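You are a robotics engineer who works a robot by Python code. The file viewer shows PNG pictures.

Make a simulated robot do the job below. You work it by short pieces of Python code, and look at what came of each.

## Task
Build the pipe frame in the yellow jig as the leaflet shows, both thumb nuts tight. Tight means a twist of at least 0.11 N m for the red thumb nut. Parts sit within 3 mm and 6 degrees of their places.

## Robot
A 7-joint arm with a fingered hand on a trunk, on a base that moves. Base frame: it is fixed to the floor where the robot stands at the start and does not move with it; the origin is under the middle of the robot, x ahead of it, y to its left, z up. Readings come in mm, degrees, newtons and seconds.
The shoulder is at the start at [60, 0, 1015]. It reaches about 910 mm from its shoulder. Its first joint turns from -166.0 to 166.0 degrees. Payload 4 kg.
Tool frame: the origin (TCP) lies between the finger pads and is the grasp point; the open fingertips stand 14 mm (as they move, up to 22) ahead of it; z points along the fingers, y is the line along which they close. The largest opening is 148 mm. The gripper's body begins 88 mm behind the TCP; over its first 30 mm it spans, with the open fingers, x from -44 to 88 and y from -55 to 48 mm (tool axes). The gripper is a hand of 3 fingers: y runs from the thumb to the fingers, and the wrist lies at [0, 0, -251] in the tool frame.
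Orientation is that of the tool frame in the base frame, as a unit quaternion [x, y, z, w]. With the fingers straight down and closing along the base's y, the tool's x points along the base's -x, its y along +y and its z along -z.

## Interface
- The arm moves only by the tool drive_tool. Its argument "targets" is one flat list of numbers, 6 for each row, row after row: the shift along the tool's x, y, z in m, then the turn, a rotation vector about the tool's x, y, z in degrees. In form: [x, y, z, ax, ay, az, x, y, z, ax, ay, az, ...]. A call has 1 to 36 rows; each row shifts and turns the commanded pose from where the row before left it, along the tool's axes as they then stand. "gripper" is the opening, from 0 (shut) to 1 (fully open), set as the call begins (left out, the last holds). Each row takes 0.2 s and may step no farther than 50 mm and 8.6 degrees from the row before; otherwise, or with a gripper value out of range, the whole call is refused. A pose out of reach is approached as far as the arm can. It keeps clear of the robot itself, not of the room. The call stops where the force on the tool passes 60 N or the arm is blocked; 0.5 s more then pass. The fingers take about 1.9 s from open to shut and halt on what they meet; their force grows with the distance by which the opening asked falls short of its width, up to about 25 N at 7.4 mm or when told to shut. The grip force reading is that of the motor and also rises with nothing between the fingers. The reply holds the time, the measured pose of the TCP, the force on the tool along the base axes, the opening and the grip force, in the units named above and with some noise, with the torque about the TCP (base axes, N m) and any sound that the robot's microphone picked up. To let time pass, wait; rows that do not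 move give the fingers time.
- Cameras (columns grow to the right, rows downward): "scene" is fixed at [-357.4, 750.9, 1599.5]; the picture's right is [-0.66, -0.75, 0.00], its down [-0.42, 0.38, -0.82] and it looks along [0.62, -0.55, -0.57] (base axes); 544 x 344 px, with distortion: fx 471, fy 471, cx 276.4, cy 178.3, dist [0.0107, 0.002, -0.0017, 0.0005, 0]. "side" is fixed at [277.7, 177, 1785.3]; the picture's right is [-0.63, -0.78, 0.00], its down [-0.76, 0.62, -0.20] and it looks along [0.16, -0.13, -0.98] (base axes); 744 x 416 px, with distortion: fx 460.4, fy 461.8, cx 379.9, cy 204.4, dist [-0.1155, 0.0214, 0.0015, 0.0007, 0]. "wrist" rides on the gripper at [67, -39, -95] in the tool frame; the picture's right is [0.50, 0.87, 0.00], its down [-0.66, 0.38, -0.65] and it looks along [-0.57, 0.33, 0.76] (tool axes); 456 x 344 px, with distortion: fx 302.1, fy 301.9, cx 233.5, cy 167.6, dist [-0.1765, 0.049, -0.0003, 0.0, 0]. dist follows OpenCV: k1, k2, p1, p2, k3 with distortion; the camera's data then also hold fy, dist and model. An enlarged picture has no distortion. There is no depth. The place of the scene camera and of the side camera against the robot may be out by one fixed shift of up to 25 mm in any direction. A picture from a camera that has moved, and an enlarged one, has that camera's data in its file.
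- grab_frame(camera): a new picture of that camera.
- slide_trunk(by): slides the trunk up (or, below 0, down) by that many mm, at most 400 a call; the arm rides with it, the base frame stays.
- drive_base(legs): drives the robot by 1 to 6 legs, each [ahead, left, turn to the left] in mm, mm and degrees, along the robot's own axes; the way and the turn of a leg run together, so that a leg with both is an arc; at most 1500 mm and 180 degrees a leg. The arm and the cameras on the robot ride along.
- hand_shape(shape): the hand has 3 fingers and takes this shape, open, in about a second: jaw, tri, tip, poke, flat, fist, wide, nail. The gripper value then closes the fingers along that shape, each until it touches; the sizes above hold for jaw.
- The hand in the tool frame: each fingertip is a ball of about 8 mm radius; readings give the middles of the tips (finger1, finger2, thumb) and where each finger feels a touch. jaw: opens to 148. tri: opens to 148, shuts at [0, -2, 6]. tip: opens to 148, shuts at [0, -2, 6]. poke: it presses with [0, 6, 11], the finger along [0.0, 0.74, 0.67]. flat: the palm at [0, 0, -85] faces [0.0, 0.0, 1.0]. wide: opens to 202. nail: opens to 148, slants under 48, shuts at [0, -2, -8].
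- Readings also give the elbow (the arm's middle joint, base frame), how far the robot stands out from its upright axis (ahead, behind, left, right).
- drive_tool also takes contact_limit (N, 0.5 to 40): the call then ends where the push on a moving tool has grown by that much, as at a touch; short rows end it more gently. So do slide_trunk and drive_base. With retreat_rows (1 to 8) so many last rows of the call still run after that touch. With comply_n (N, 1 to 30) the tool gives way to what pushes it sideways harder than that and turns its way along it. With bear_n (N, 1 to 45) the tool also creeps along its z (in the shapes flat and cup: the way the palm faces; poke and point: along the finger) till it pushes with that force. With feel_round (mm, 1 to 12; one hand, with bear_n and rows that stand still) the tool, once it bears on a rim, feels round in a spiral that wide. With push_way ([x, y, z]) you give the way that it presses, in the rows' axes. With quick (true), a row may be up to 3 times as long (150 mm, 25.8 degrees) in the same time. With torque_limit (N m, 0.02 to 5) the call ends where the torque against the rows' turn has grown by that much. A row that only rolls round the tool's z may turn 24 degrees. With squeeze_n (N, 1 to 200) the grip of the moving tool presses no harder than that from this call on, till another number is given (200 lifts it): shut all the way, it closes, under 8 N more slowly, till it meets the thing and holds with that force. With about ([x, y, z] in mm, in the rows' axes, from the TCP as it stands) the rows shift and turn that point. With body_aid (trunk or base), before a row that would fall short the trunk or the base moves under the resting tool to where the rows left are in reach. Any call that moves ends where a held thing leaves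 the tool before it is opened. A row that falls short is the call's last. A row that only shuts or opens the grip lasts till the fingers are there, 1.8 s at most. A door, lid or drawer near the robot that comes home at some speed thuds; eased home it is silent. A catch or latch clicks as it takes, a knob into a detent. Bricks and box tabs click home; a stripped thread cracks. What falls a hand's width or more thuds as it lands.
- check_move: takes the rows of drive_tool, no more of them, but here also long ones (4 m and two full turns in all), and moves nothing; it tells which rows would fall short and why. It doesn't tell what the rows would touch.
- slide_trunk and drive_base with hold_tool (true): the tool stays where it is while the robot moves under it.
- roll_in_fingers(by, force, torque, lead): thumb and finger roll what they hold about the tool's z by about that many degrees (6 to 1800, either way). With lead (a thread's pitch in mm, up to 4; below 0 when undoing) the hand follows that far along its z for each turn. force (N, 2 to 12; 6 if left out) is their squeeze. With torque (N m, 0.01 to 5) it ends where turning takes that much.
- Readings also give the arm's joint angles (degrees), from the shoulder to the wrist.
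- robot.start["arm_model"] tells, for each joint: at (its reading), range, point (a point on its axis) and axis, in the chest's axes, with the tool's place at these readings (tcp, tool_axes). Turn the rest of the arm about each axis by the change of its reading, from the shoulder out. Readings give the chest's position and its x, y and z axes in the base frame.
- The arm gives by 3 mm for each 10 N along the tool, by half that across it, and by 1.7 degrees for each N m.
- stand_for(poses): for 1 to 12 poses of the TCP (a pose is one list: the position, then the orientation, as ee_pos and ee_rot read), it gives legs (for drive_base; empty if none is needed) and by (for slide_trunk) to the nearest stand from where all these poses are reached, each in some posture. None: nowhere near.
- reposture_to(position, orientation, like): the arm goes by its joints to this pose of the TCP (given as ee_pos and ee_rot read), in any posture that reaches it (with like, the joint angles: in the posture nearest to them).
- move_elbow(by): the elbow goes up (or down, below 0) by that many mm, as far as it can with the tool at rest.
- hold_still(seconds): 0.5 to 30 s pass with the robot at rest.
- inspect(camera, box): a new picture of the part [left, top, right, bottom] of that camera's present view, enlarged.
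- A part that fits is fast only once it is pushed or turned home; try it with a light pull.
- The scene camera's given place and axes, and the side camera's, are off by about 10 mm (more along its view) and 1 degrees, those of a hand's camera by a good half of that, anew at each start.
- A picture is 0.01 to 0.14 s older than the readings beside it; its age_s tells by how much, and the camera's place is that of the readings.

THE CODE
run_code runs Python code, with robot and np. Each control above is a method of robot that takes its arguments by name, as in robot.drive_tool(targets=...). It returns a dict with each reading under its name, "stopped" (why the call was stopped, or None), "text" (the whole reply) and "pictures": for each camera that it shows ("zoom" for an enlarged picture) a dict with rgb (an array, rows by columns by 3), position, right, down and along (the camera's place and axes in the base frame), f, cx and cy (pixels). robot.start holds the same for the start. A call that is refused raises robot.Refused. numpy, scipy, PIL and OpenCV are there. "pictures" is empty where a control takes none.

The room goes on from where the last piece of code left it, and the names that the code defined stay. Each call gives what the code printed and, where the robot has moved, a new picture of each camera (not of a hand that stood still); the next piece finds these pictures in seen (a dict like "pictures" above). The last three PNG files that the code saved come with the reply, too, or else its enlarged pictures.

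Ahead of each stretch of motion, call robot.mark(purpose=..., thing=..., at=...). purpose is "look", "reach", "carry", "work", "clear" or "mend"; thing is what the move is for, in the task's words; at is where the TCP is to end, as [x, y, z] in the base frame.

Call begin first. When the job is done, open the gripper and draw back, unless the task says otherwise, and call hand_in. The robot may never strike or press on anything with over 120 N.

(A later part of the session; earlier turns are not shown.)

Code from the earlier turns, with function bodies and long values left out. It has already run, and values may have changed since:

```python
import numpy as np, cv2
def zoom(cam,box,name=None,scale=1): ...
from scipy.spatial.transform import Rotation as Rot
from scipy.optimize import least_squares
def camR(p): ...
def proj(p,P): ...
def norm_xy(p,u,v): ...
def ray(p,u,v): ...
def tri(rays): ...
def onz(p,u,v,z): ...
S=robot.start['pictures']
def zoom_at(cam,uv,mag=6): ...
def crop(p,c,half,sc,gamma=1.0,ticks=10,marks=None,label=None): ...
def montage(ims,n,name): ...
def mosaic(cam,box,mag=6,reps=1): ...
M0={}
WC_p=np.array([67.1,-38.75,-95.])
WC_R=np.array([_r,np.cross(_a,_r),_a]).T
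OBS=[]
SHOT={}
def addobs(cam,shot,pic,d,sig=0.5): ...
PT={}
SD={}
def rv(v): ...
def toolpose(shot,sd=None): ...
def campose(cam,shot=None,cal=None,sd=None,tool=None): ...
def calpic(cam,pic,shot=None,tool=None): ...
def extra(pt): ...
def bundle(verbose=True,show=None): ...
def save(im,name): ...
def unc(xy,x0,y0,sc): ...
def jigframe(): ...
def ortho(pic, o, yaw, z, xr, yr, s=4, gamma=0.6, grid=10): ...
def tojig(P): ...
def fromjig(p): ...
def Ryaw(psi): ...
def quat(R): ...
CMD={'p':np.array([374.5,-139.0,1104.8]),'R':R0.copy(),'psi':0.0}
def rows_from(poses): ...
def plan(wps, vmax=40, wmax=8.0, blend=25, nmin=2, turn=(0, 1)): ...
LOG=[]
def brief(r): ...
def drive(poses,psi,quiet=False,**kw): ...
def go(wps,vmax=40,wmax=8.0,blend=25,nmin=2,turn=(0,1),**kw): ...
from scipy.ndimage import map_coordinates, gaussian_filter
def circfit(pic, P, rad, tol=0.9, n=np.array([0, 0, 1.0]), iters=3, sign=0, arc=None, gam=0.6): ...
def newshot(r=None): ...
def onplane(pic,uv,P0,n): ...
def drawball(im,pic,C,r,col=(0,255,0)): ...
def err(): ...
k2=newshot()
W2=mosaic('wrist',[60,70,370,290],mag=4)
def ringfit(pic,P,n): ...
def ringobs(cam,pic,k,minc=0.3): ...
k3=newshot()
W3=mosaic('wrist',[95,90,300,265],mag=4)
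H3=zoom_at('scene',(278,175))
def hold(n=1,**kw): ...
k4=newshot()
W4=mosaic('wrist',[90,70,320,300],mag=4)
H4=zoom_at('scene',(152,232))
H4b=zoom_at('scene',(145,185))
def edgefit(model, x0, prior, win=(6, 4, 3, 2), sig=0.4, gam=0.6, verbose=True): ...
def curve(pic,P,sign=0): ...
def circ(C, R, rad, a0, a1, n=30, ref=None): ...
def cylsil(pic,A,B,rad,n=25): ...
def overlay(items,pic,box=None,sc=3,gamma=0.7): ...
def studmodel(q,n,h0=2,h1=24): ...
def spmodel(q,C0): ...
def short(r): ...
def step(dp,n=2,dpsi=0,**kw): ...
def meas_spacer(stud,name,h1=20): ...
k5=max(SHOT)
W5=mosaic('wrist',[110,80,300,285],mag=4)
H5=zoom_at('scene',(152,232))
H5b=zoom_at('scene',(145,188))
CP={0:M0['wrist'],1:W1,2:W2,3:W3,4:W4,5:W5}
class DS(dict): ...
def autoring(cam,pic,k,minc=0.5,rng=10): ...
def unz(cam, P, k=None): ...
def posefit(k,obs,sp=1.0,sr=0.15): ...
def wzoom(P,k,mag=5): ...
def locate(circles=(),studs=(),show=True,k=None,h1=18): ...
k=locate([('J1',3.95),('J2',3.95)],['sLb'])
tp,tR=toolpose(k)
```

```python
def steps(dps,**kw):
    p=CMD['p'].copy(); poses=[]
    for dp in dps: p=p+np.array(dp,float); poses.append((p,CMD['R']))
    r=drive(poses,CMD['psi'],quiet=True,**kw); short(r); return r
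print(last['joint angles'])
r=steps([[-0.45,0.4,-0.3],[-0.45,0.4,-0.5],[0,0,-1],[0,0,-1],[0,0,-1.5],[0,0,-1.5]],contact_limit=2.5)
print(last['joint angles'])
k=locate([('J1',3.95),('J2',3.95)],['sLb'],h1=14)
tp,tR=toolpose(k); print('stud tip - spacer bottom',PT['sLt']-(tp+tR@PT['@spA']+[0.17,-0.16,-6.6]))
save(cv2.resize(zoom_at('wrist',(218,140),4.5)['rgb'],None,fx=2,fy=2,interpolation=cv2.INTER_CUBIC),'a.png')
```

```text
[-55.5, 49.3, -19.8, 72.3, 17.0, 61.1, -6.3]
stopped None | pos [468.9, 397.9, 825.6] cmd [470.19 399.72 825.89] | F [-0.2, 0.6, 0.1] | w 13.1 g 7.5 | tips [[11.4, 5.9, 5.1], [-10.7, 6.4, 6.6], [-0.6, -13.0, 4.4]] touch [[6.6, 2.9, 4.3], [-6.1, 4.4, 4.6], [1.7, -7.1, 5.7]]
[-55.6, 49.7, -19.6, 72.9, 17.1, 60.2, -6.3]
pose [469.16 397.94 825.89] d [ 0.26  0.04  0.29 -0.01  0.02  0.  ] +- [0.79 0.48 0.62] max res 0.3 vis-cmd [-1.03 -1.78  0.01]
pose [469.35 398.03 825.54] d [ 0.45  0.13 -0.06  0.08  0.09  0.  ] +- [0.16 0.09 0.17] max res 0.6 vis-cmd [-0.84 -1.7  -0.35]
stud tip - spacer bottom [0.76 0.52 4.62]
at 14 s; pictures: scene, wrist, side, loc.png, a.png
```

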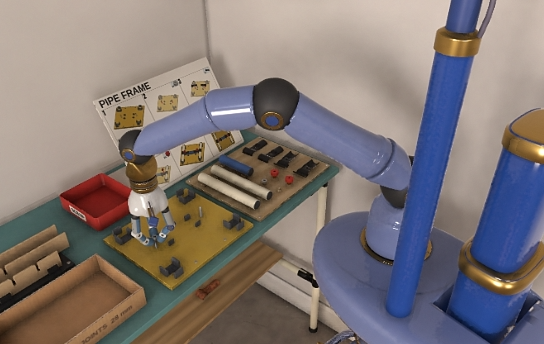

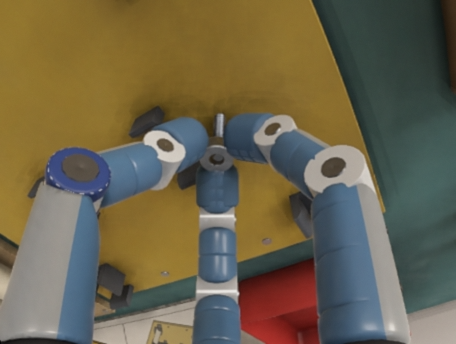

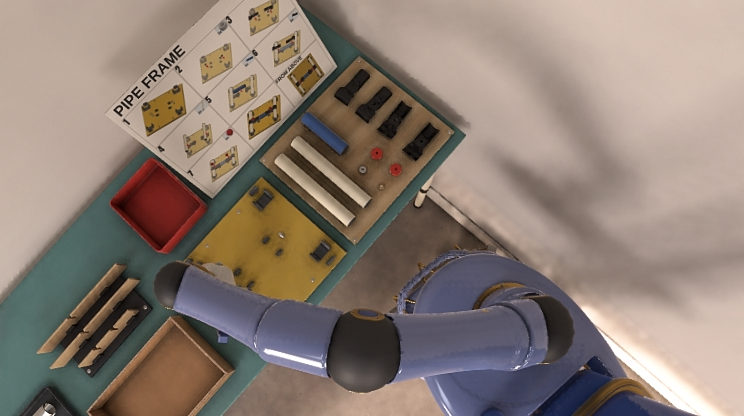

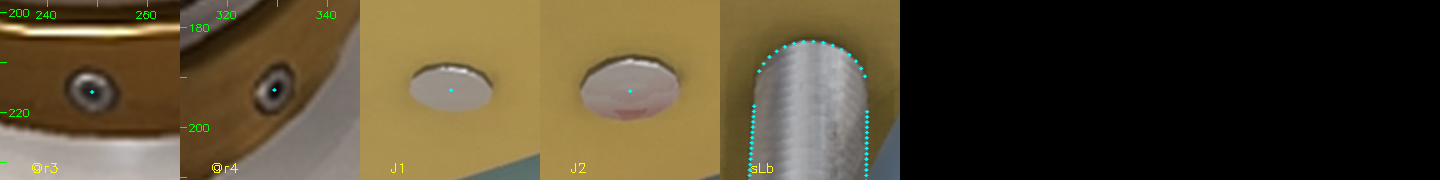

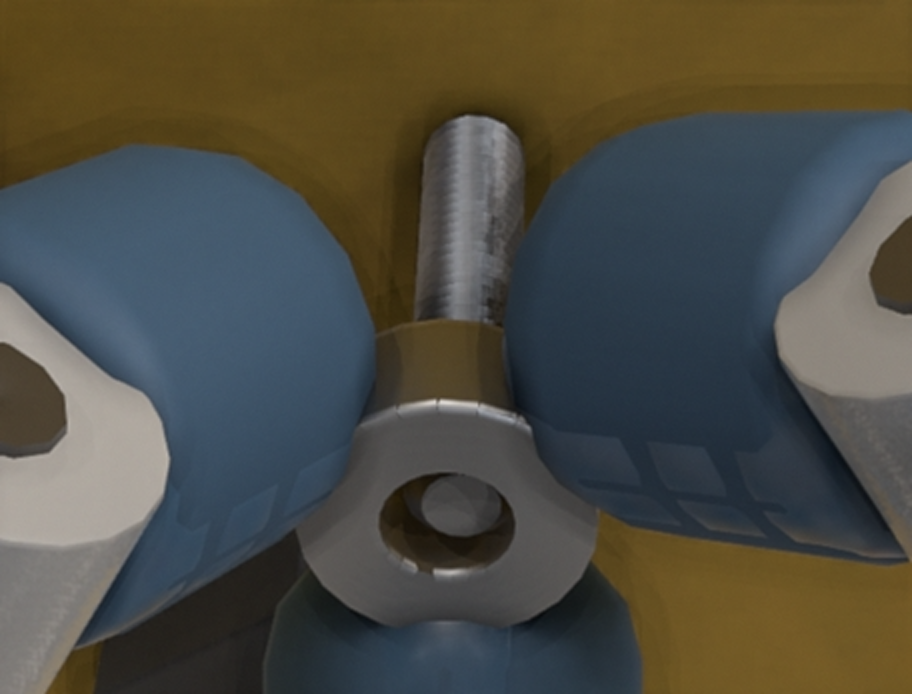

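```python
r=steps([[0.3,0.2,-3],[0.2,0.2,-4],[0,0,-5],[0,0,-5],[0,0,-3],[0,0,-1.5]],contact_limit=3)
save(cv2.resize(zoom_at('scene',(155,238),6)['rgb'],None,fx=2,fy=2,interpolation=cv2.INTER_CUBIC),'a.png')
```

```text
stopped None | pos [470.4, 399.0, 805.0] cmd [470.69 400.12 804.39] | F [-0.7, -0.6, -0.3] | w 13.1 g 6.9 | tips [[11.0, 6.0, 6.1], [-11.6, 6.5, 4.3], [-0.6, -13.0, 4.4]] touch [[6.9, 2.6, 5.3], [-6.2, 2.9, 5.4], [1.0, -7.1, 5.2]]
at 16 s; pictures: scene, wrist, side, a.png
```

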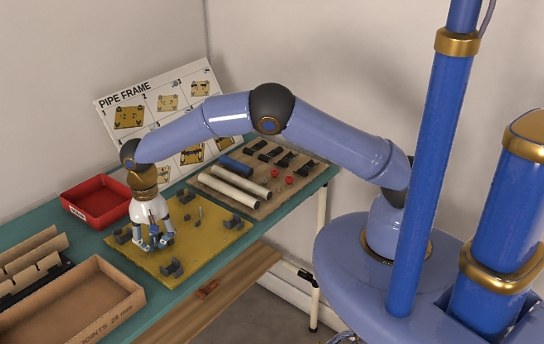

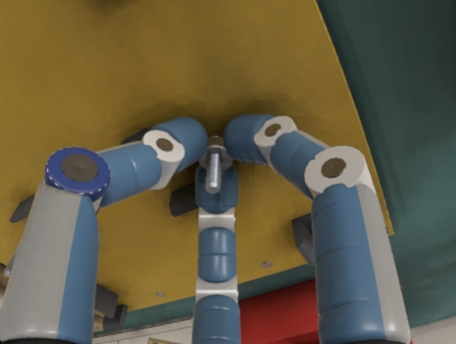

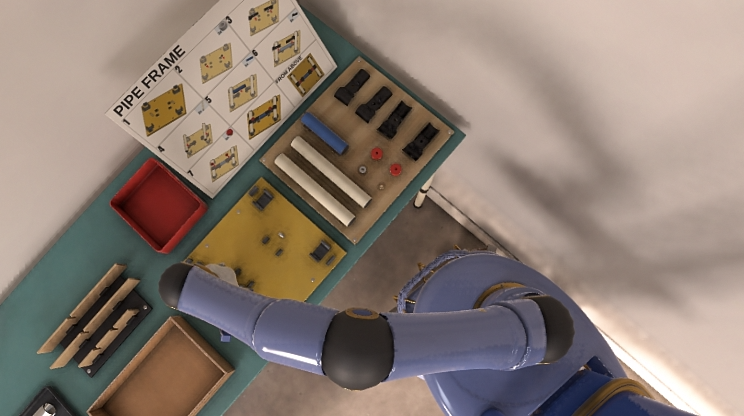

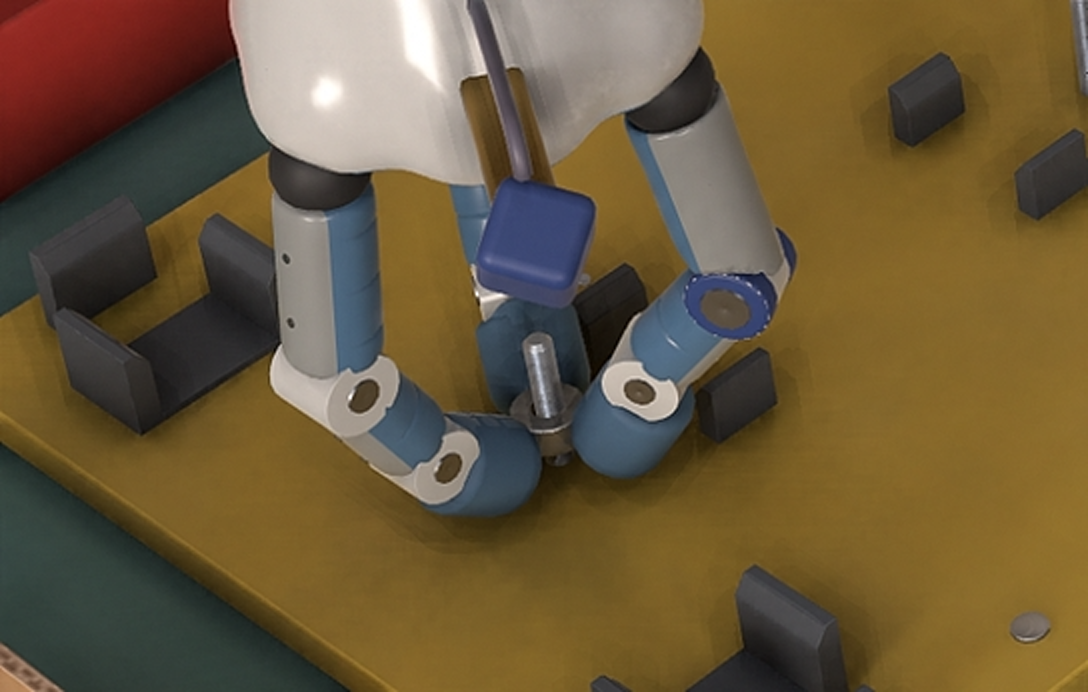

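```python
def fj(pic,k,uv,which,off):
    tp,tR=toolpose(k); q=calpic('wrist',pic,k)
    u,l={'t':(np.array([0,-1.,0]),np.array([1.,0,0])),'f':(np.array([0.866,0.5,0]),np.array([0.5,-0.866,0]))}[which]
    P=tR.T@(onplane(q,uv,tp+tR@(l*off),tR@l)-tp); return np.array([P@u,P[2]])
print('r25 finger',fj(W2,k2,(978,222),'f',7.8),fj(W2,k2,(1222,384),'f',8.5),'thumb',fj(W2,k2,(351,276),'t',8))
print('r12.7 finger',fj(W4,k4,(747,256),'f',7.8),'thumb',fj(W4,k4,(335,311),'t',8))
print('start finger',fj(S['wrist'],0,(408,82),'f',7.8),'thumb',fj(S['wrist'],0,(14,87),'t',8))
```

```text
r25 finger [40.73 -6.54] [ 52.67 -38.22] thumb [ 35.22 -11.03]
r12.7 finger [29.7  -5.31] thumb [ 24.56 -10.51]
start finger [ 78.07 -12.53] thumb [ 78.4  -13.92]
at 16 s; pictures: none, as the robot has not moved
```

```python
FT={'f':dict(r=[12.7,25,82],tz=[6,5.8,6],dr=[29.5,40.3,77],dz=[-5.5,-7,-13.3],mr=[47,52.5,66],mz=[-37,-38.3,-45.5]),
    't':dict(r=[12.7,25,82],tz=[5.6,6,6],dr=[24.5,35.2,77.5],dz=[-10.5,-11.3,-13.6],mr=[50,55,68],mz=[-37,-39,-45.5])}
def handpts(p,psi,rs,R=None):
    # returns points and radii along the three fingers; rs = tip radii (finger1, finger2, thumb)
    R=Ryaw(psi) if R is None else R; out=[]
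    for (u,w),r in zip(((np.array([.866,.5,0]),'f'),(np.array([-.866,.5,0]),'f'),(np.array([0,-1.,0]),'t')),rs):
        T=FT[w]; g=lambda k:np.interp(r,T['r'],T[k]); ez=np.array([0,0,1.])
        J=[u*r+ez*g('tz'),u*g('dr')+ez*g('dz'),u*g('mr')+ez*g('mz'),u*32+ez*-93]
        out.append(np.array([p+R@(a+(b-a)*t) for a,b in zip(J[:-1],J[1:]) for t in np.linspace(0,1,8)]))
    return out
def sd_cylv(P,c,rad,z0,z1):
    a=np.hypot(P[:,0]-c[0],P[:,1]-c[1])-rad; b=np.maximum(z0-P[:,2],P[:,2]-z1); return np.minimum(np.maximum(a,b),0)+np.hypot(np.maximum(a,0),np.maximum(b,0))
def sd_pipe(P,A,B,rad=14):
    L=np.linalg.norm(B-A); ax=(B-A)/L; t=(P-A)@ax; a=np.linalg.norm(P-A-np.outer(t,ax),axis=1)-rad; b=np.maximum(-t,t-L); return np.minimum(np.maximum(a,b),0)+np.hypot(np.maximum(a,0),np.maximum(b,0))
def sd_box(P,lo,hi):
    Q=np.array([tojig(p) for p in P]); d=np.maximum(np.array(lo)-Q,Q-np.array(hi)); return np.minimum(d.max(1),0)+np.linalg.norm(np.maximum(d,0),axis=1)
JO,JY=jigframe(); print(JO,JY,tojig(PT['spB']),tojig(PT['nutB']),tojig(PT['T4']))
# pipes: fit both fixed cameras' outlines
def pipemodel(pics,A0,B0,ends=True):
    def m(x):
        A=A0+x[:3]; B=B0+x[3:6]; out=[]
        for q in pics:
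            out+=cylsil(q,A+(B-A)*0.05,A+(B-A)*0.95,x[6],30)
        return out
    return m
sd_=calpic('side',M0['side']); sc_=calpic('scene',M0['scene']); sw_=calpic('wrist',M0['wrist'],0)
PIPE={}
for n,y,x0,x1 in [('P1',-195,-94,124),('P2',-247.5,-94,124),('PB',-304,25,146)]:
    A0,B0=fromjig([x0,y,12]),fromjig([x1,y,12]); m=pipemodel([sd_,sc_,sw_],A0,B0); x=edgefit(m,[0]*6+[14],[2]*6+[.3],win=(8,5,3,2))
    PIPE[n]=(A0+x[:3],B0+x[3:6]); print(n,tojig(PIPE[n][0]),tojig(PIPE[n][1]))
T=PT['spB']+[0,0,3.5]
for ps in (10,0,-5,-10,-15,-20,25,30,35):
    for r_ in (19,):
        H=handpts(T,ps,[r_]*3)
        print(ps,r_,'nut',[round(sd_cylv(h,PT['nutB'],12.3,795,807.5).min()-8.5,1) for h in H],'pipe',[round(sd_pipe(h,*PIPE['P2']).min()-8.5,1) for h in H],'blue',[round(sd_pipe(h,*PIPE['PB']).min()-8.5,1) for h in H])
```

```text
[482.27 324.47 788.54] 10.068316639261864 [ -34.95 -297.23   11.58] [ -35.06 -343.99   18.81] [-121.69 -172.63   -1.58]
fit [ 0.08 -0.45 -0.55  0.09 -0.52 -0.51 13.99] +- [1.97 0.35 0.06 1.97 0.35 0.06 0.01] med 0.1231757488687181
P1 [ -94.   -195.46   11.45] [ 124.   -195.52   11.49]
fit [ 0.14 -0.86 -0.48  0.16 -0.98 -0.53 14.  ] +- [1.98 0.35 0.06 1.99 0.35 0.07 0.01] med 0.12237073386104343
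P2 [ -94.01 -248.37   11.52] [ 123.98 -248.49   11.47]
fit [ 0.18 -1.19 -0.58  0.19 -1.28 -0.74 14.06] +- [1.99 0.35 0.09 1.99 0.35 0.1  0.02] med 0.1298589582019236
PB [  24.97 -305.21   11.42] [ 145.97 -305.29   11.26]
10 19 nut [np.float64(37.8), np.float64(37.8), np.float64(-0.9)] pipe [np.float64(10.3), np.float64(10.3), np.float64(45.4)] blue [np.float64(68.0), np.float64(23.6), np.float64(51.4)]
0 19 nut [np.float64(39.9), np.float64(35.4), np.float64(-0.0)] pipe [np.float64(5.6), np.float64(15.7), np.float64(45.1)] blue [np.float64(66.2), np.float64(18.7), np.float64(54.7)]
-5 19 nut [np.float64(40.9), np.float64(34.1), np.float64(1.1)] pipe [np.float64(3.5), np.float64(18.5), np.float64(44.7)] blue [np.float64(65.2), np.float64(16.7), np.float64(56.4)]
-10 19 nut [np.float64(41.7), np.float64(32.7), np.float64(2.5)] pipe [np.float64(1.6), np.float64(21.4), np.float64(44.2)] blue [np.float64(64.1), np.float64(15.0), np.float64(57.9)]
-15 19 nut [np.float64(42.5), np.float64(31.2), np.float64(4.2)] pipe [np.float64(-0.1), np.float64(24.1), np.float64(43.6)] blue [np.float64(63.0), np.float64(13.8), np.float64(59.5)]
-20 19 nut [np.float64(43.1), np.float64(29.7), np.float64(6.2)] pipe [np.float64(-1.6), np.float64(26.3), np.float64(42.8)] blue [np.float64(61.7), np.float64(12.9), np.float64(60.9)]
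25 19 nut [np.float64(34.0), np.float64(40.9), np.float64(1.1)] pipe [np.float64(18.4), np.float64(3.5), np.float64(44.7)] blue [np.float64(69.8), np.float64(32.0), np.float64(44.9)]
30 19 nut [np.float64(32.6), np.float64(41.7), np.float64(2.5)] pipe [np.float64(21.3), np.float64(1.6), np.float64(44.2)] blue [np.float64(70.1), np.float64(35.0), np.float64(42.4)]
35 19 nut [np.float64(31.2), np.float64(42.5), np.float64(4.3)] pipe [np.float64(24.1), np.float64(-0.1), np.float64(43.6)] blue [np.float64(70.4), np.float64(38.0), np.float64(39.8)]
at 16 s; pictures: none, as the robot has not moved
```

```python
def fl(v): return [float(x) for x in v]
def route(pre,wps,**kw):
    # pre: straight first steps (offsets from the present pose), then a blended path
    pk={k:kw.pop(k) for k in ('vmax','wmax','blend','turn') if k in kw}
    p0=CMD['p'].copy(); poses=[(p0+np.array(d,float),CMD['R']) for d in pre]
    keep=dict(CMD); CMD['p']=poses[-1][0] if poses else p0
    ps,psi=plan(wps,**pk); CMD.update(keep)
    allp=poses+ps; print(len(allp),'rows')
    r=drive(allp,psi,quiet=True,**kw); short(r); print('joints',r['joint angles']); return r
robot.mark(purpose='clear',thing='first spacer',at=fl(CMD['p']+[0,0,55]))
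r=hold(1,gripper=23/148,quiet=True); short(r)
T=PT['spB']+[0,0,22]
robot.mark(purpose='reach',thing='second spacer',at=fl(PT['spB']+[0,0,3.5]))
p0=CMD['p'].copy()
r=route([],[np.r_[p0[:2],868],np.r_[T[:2],868],(T,-8)],vmax=42,blend=28,turn=(0.12,0.88))
k=locate([('spB',7.5),('nutB',2.88),('T3',3.95),('T1',3.95),('nutA',2.88)])
tp,tR=toolpose(k); print('spacer - tool',PT['spB']-tp)
save(cv2.resize(zoom_at('scene',(160,238),6)['rgb'],None,fx=2,fy=2,interpolation=cv2.INTER_CUBIC),'a.png')
```

```text
stopped None | pos [470.5, 399.1, 805.2] cmd [470.69 400.12 804.39] | F [0.02, -0.24, 0.33] | w 20.2 g 0.0 | tips [[14.6, 8.4, 5.3], [-14.8, 8.5, 5.9], [0.7, -17.9, 6.4]] touch None
14 rows
stopped None | pos [500.0, 23.8, 822.1] cmd [499.81  25.71 822.12] | F [-0.6, 0.0, 0.0] | w 23.9 g 0.1 | tips [[17.2, 9.1, 5.9], [-16.8, 8.8, 5.3], [0.8, -19.3, 5.8]] touch None
joints [-16.0, 30.4, -16.1, 108.8, 12.1, 42.5, -89.2]
pose [499.51  23.76 821.52] d [-0.49 -0.04 -0.58 -0.01 -0.03  0.  ] +- [0.75 0.65 0.56] max res 0.6 vis-cmd [-0.31 -1.94 -0.6 ]
pose [498.95  24.32 821.85] d [-1.05  0.52 -0.25  0.03 -0.01  0.04] +- [0.18 0.06 0.21] max res 1.1 vis-cmd [-0.86 -1.39 -0.27]
spacer - tool [  0.86   1.39 -21.73]
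at 20 s; pictures: scene, wrist, side, loc.png, a.png
```

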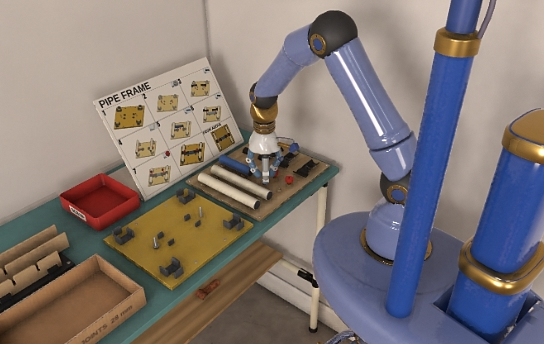

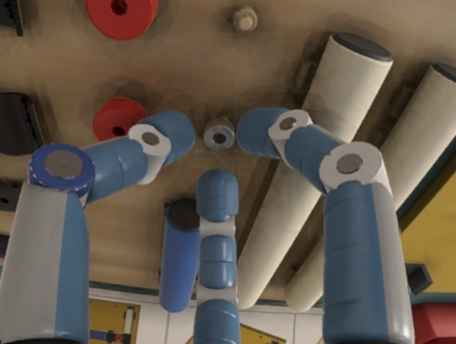

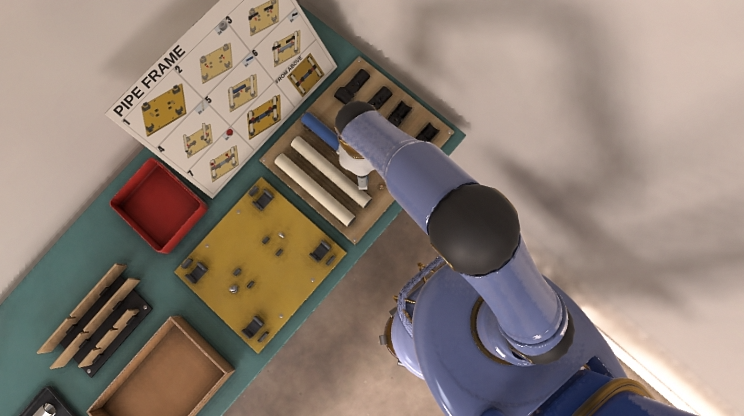

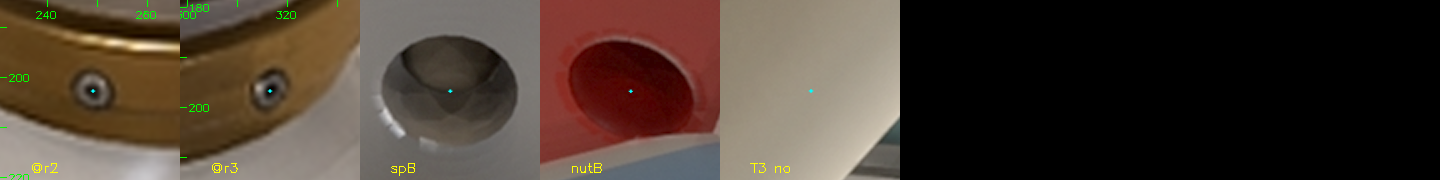

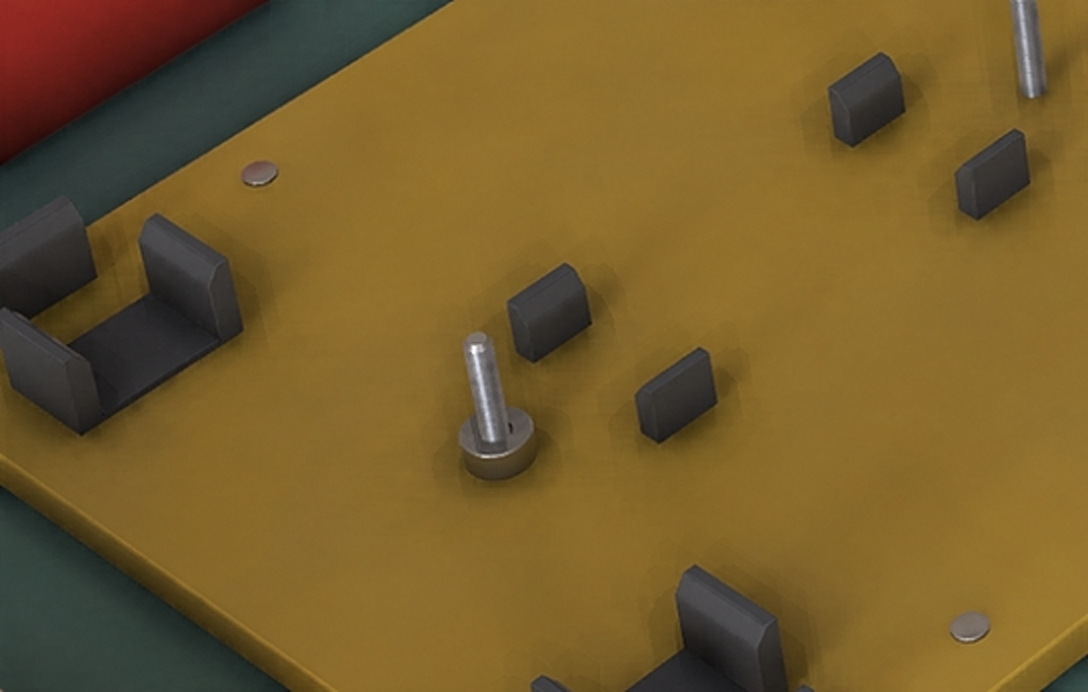

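```python
r=steps([[0.4,0.5,-5],[0.2,0.3,-6],[0,0,-5],[0,0,-2.6]],contact_limit=3)
k=locate([('spB',7.5),('nutB',2.88),('nutA',2.88)])
tp,tR=toolpose(k); print('spacer - tool',PT['spB']-tp)
```

```text
stopped None | pos [501.5, 26.9, 803.0] cmd [500.41  26.51 803.52] | F [-0.1, -1.0, 0.5] | w 23.9 g 0.1 | tips [[17.2, 9.1, 5.9], [-16.8, 8.8, 5.3], [0.8, -19.3, 5.8]] touch None
pose [500.74  25.84 803.15] d [-0.76 -1.06  0.15  0.04 -0.03  0.02] +- [0.78 0.7  0.6 ] max res 1.1 vis-cmd [ 0.33 -0.67 -0.37]
pose [499.61  26.16 803.89] d [-1.89 -0.74  0.89 -0.1   0.02 -0.04] +- [0.08 0.05 0.13] max res 1.9 vis-cmd [-0.8  -0.35  0.37]
spacer - tool [ 0.2  -0.45 -3.77]
at 22 s; pictures: scene, wrist, side, loc.png
```

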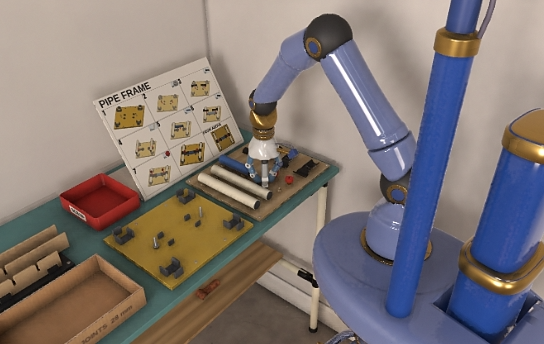

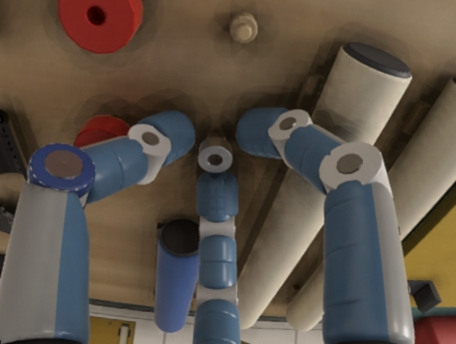

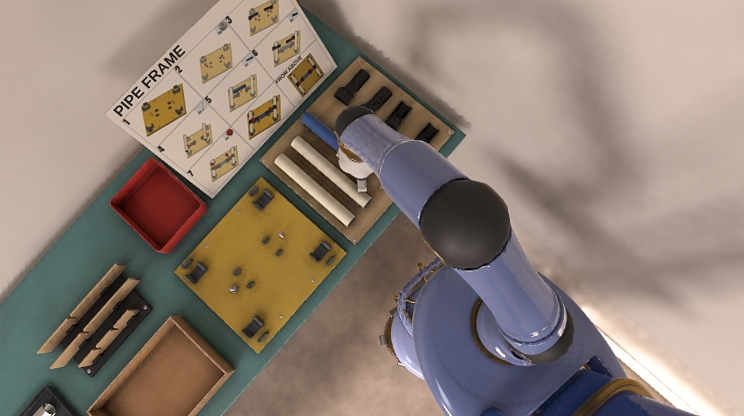

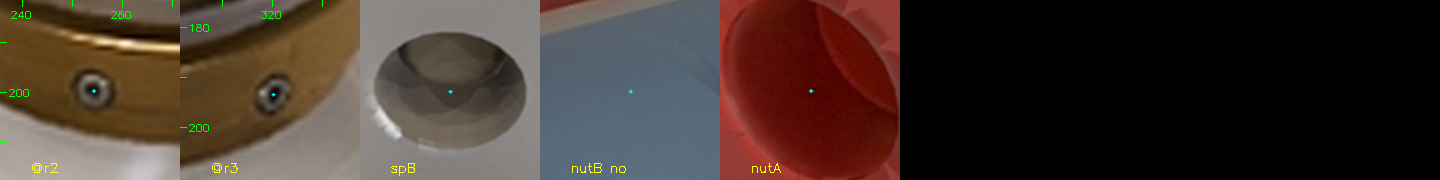

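```python
r=hold(1,gripper=0,squeeze_n=7,quiet=True); short(r)
assert 8<r['width']<16 and len(r.get('touch') or [])==3
T=PT['sRt']+[0,0,14.5]-Ryaw(10)@np.array([0.6,-0.2,0])+[0.5,0,0]
robot.mark(purpose='carry',thing='second spacer onto the right stud',at=fl(PT['sRb']+[0,0,16.5]))
p0=CMD['p'].copy()
r=route([[0,0,4],[0,0,12]],[np.r_[p0[:2],866],np.r_[T[:2],866],(T,10)],vmax=36,blend=24,turn=(0.15,0.85))
k=locate([('J1',3.95),('J2',3.95),('J3',3.95),('J4',3.95)],['sRb'])
def held_spacer(k,guess,stud):
    tp,tR=toolpose(k); Z=zoom_at('wrist',(218,138),4.5); q=calpic('wrist',Z,k)
    C0=tp+tR@np.array(guess); m2=spmodel(q,C0); xp=edgefit(m2,[0,0,0,0,0,3.22,7.5,6.6],[1,1,.7,4,4,0.1,0.02,.1],win=(10,6,4,3,2))
    top=C0+xp[:3]; bot=top-rv([xp[3],xp[4],0])[:,2]*6.6
    print('top in tool',tR.T@(top-tp),'stud tip - bottom',PT[stud]-bot); save(overlay(m2(xp),q,(120,0,330,344),3),'a.png'); return PT[stud]-bot
dlt=held_spacer(k,[0.8,-0.3,3.6],'sRt')
```

```text
stopped None | pos [501.6, 26.8, 803.2] cmd [500.41  26.51 803.52] | F [-0.28, -0.21, 0.81] | w 12.2 g 7.2 | tips [[11.7, 7.0, 5.1], [-10.1, 6.3, 5.1], [-0.3, -13.9, 4.9]] touch [[6.7, 3.1, 4.9], [-6.2, 2.5, 5.7], [0.6, -7.2, 5.1]]
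13 rows
stopped None | pos [495.3, 249.6, 833.7] cmd [496.57 250.15 834.94] | F [0.0, -0.1, -0.4] | w 12.0 g 7.2 | tips [[11.8, 6.0, 5.5], [-10.7, 6.4, 5.4], [-0.4, -13.9, 5.9]] touch [[6.2, 2.4, 5.3], [-6.8, 1.8, 5.9], [-0.4, -8.0, 4.6]]
joints [-36.8, 37.1, -9.8, 92.9, 7.6, 50.7, -76.2]
pose [495.11 249.53 833.78] d [-0.19 -0.07  0.08  0.06 -0.02 -0.06] +- [0.78 0.57 0.59] max res 2.3 vis-cmd [-1.45 -0.62 -1.15]
pose [496.08 249.36 833.39] d [ 0.78 -0.24 -0.31  0.1  -0.1  -0.06] +- [0.19 0.09 0.25] max res 3.1 vis-cmd [-0.49 -0.79 -1.54]
fit [ 1.37 -0.65 -0.4   0.85  0.75  3.34  7.49  6.92] +- [0.23 0.16 0.34 0.18 0.2  0.01 0.02 0.05] med 0.13600659141652124
top in tool [-0.44 -1.18  4.01] stud tip - bottom [-1.12  1.48 -2.35]
at 26 s; pictures: scene, wrist, side, loc.png, a.png
```

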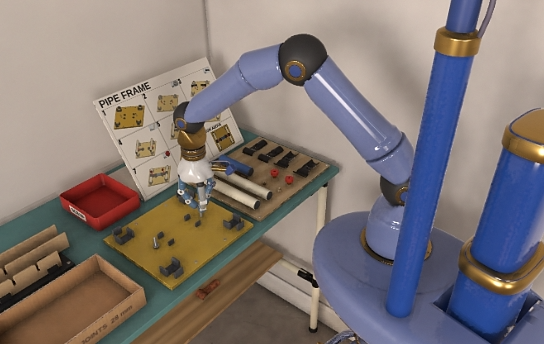

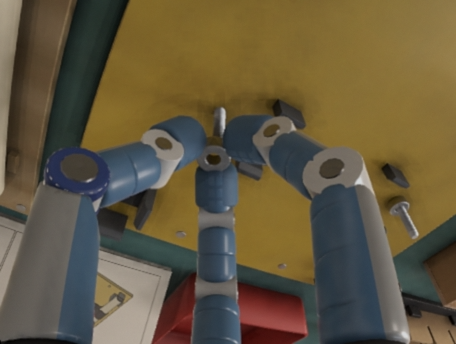

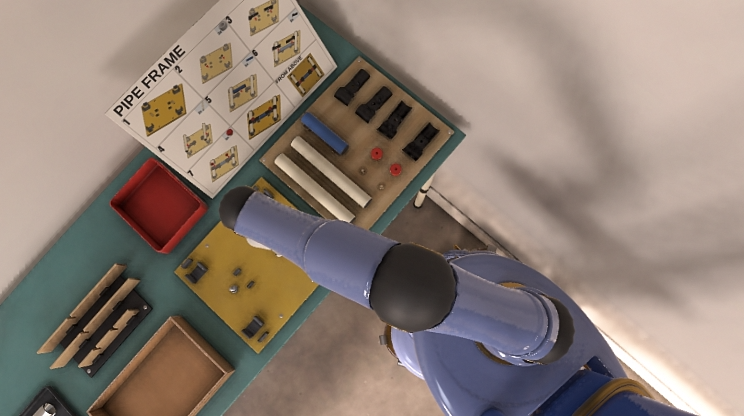

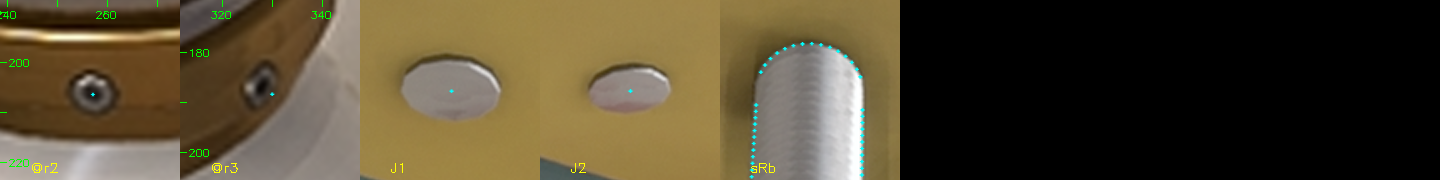

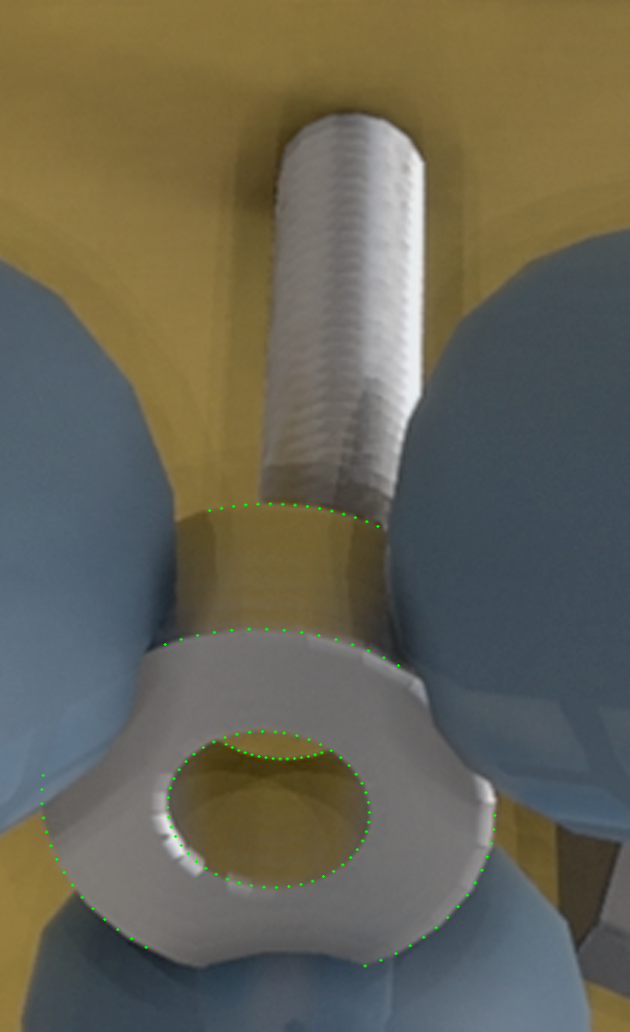

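```python
OBS[:]=[o for o in OBS if not(o[1]==k and o[2]=='@r3')]
r=steps([[-0.5,0.65,-0.3],[-0.5,0.65,-0.6],[0,0,-1],[0,0,-1],[0,0,-1.5],[0,0,-2]],contact_limit=2.5)
k=locate([('J1',3.95),('J2',3.95)],['sRb'],h1=14)
dlt=held_spacer(k,[-0.4,-1.1,3.8],'sRt')
```

```text
stopped None | pos [495.6, 249.8, 829.4] cmd [495.57 251.45 828.54] | F [0.2, -0.1, -0.4] | w 12.2 g 7.0 | tips [[12.2, 5.3, 5.2], [-11.4, 5.7, 4.7], [0.8, -14.3, 5.6]] touch [[7.3, 2.3, 5.2], [-6.3, 3.0, 6.1], [0.1, -7.7, 5.3]]
pose [495.39 250.52 828.83] d [-0.21  0.72 -0.57  0.03 -0.03 -0.08] +- [0.8  0.6  0.61] max res 2.5 vis-cmd [-0.17 -0.93  0.29]
pose [496.03 250.65 828.81] d [ 0.43  0.85 -0.59  0.05 -0.16 -0.1 ] +- [0.19 0.1  0.25] max res 3.5 vis-cmd [ 0.47 -0.8   0.27]
fit [-0.24 -0.18 -0.05  1.42  0.05  3.35  7.5   6.92] +- [0.2  0.14 0.29 0.19 0.21 0.01 0.02 0.05] med 0.14359334051459186
top in tool [-0.14 -1.24  3.85] stud tip - bottom [-0.87  0.22  2.08]
at 28 s; pictures: scene, wrist, side, loc.png, a.png
```

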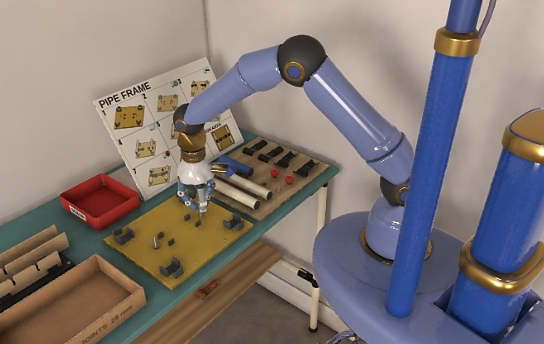

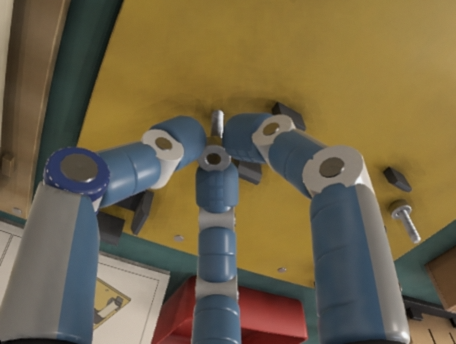

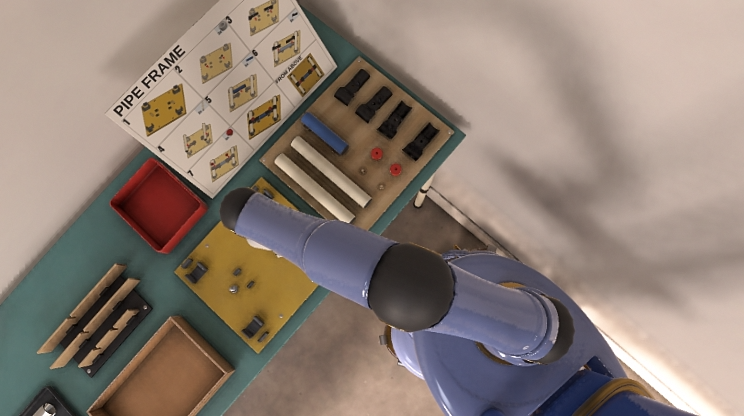

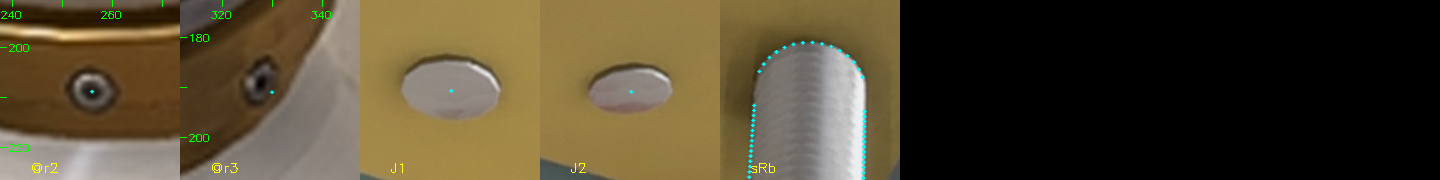

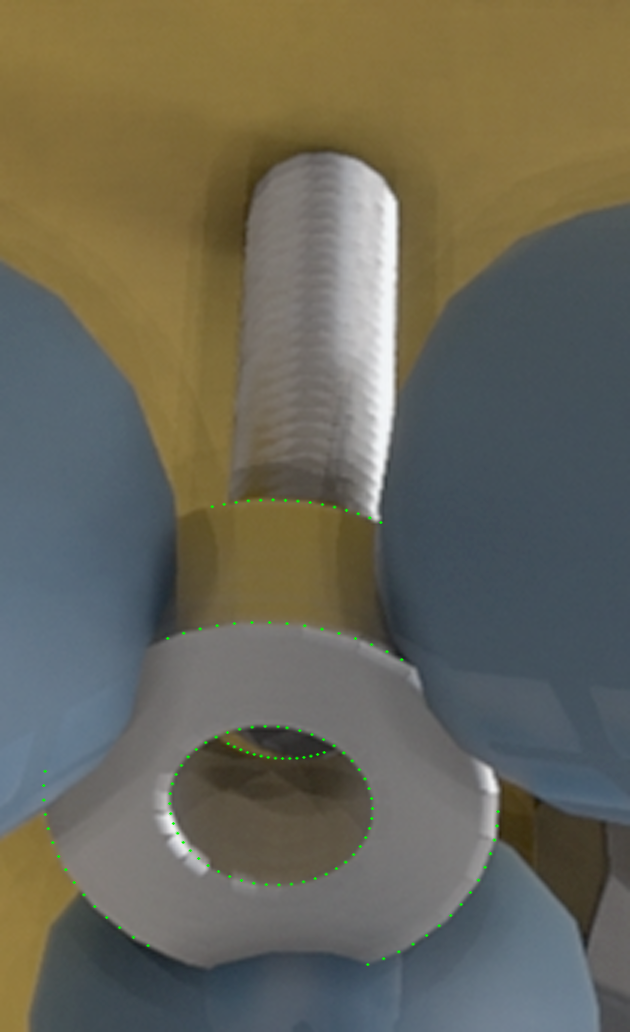

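```python
OBS[:]=[o for o in OBS if not(o[1]==k and o[2]=='@r3')]
r=steps([[-0.4,0.1,-2],[-0.2,0,-4],[0,0,-5],[0,0,-5],[0,0,-5],[0,0,-3]],contact_limit=3)
```

```text
stopped None | pos [495.2, 252.1, 804.3] cmd [494.97 251.55 804.54] | F [0.3, 0.1, 2.7] | w 12.4 g 6.7 | tips [[11.3, 6.0, 4.7], [-11.2, 5.8, 6.0], [0.8, -14.3, 5.6]] touch [[7.5, 2.8, 5.5], [-7.3, 2.8, 7.9], [0.3, -7.7, 4.8]]
at 29 s; pictures: scene, wrist, side
```

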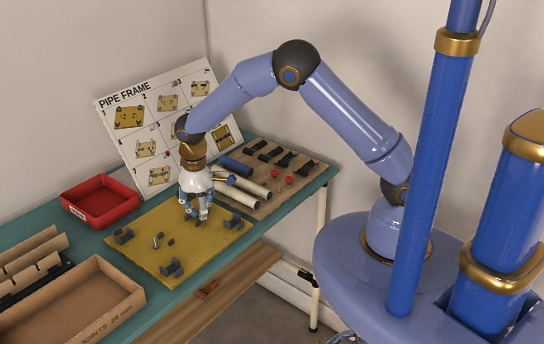

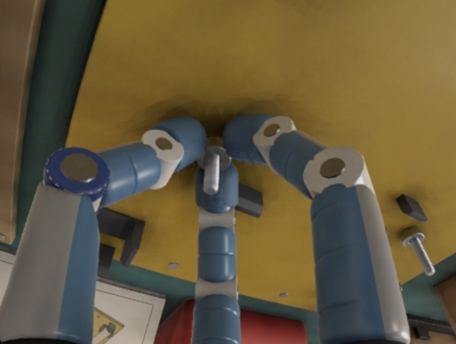

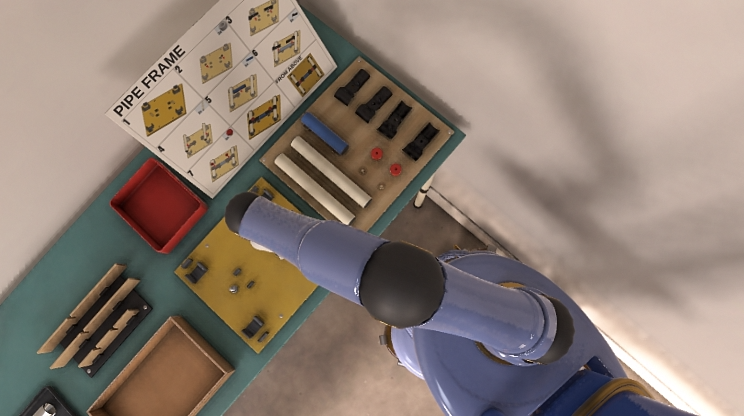

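```python
def capsil(pic,A,B,rad,side=(1,-1),cap=(-80,80),frac=0.55):
    # capsule from A (tip centre) toward B (joint): outline of the end cap and of both flanks
    o=pic['position']; v=A-o; D=np.linalg.norm(v); v/=D; ax=A-B; ax/=np.linalg.norm(ax); e1=ax-v*(ax@v); e1/=np.linalg.norm(e1); e2=np.cross(v,e1)
    t=np.radians(np.linspace(*cap,25)); rr=rad*np.sqrt(1-rad*rad/D/D)
    out=[curve(pic,A-v*rad*rad/D+rr*(np.outer(np.cos(t),e1)+np.outer(np.sin(t),e2)))]
    cs=cylsil(pic,A,A+(B-A)*frac,rad,10)
    return out+cs
tp,tR=toolpose(k3); qs=calpic('scene',H3); qw=calpic('wrist',W3,k3)
items=[]
for nm,u,jr,jz,pics in (('thumb',np.array([0,-1.,0]),35.2,-11,[qs,qw]),('f2',np.array([-.866,.5,0]),40.5,-6.7,[qs,qw]),('f1',np.array([.866,.5,0]),40.5,-6.7,[qw])):
    l=np.cross(u,[0,0,1.])
    def m(x):
        A=tp+tR@(u*x[0]+np.array([0,0,x[1]])+l*x[3]); B=tp+tR@(u*jr+np.array([0,0,jz])+l*x[3]); out=[]
        for q in pics: out+=capsil(q,A,B,x[2],frac=0.35)
        return out
    x=edgefit(m,[26.5,5,10,0],[3,3,1,1],win=(12,8,5,3)); items+=m(x)
save(overlay(items,qs,(170,150,400,320),4),'a.png'); save(overlay(items,qw,(100,40,838,620),2),'b.png')
```

```text
fit [27.8   6.49 10.23 -0.91] +- [0.03 0.12 0.03 0.09] med 0.3954874949991779
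fit [27.74  8.15 10.37  0.4 ] +- [0.09 0.09 0.01 0.01] med 0.3395634943368016
fit [28.23  4.77 10.58  1.4 ] +- [0.04 0.24 0.03 0.14] med 0.24366889812116097
at 29 s; pictures: a.png, b.png
```

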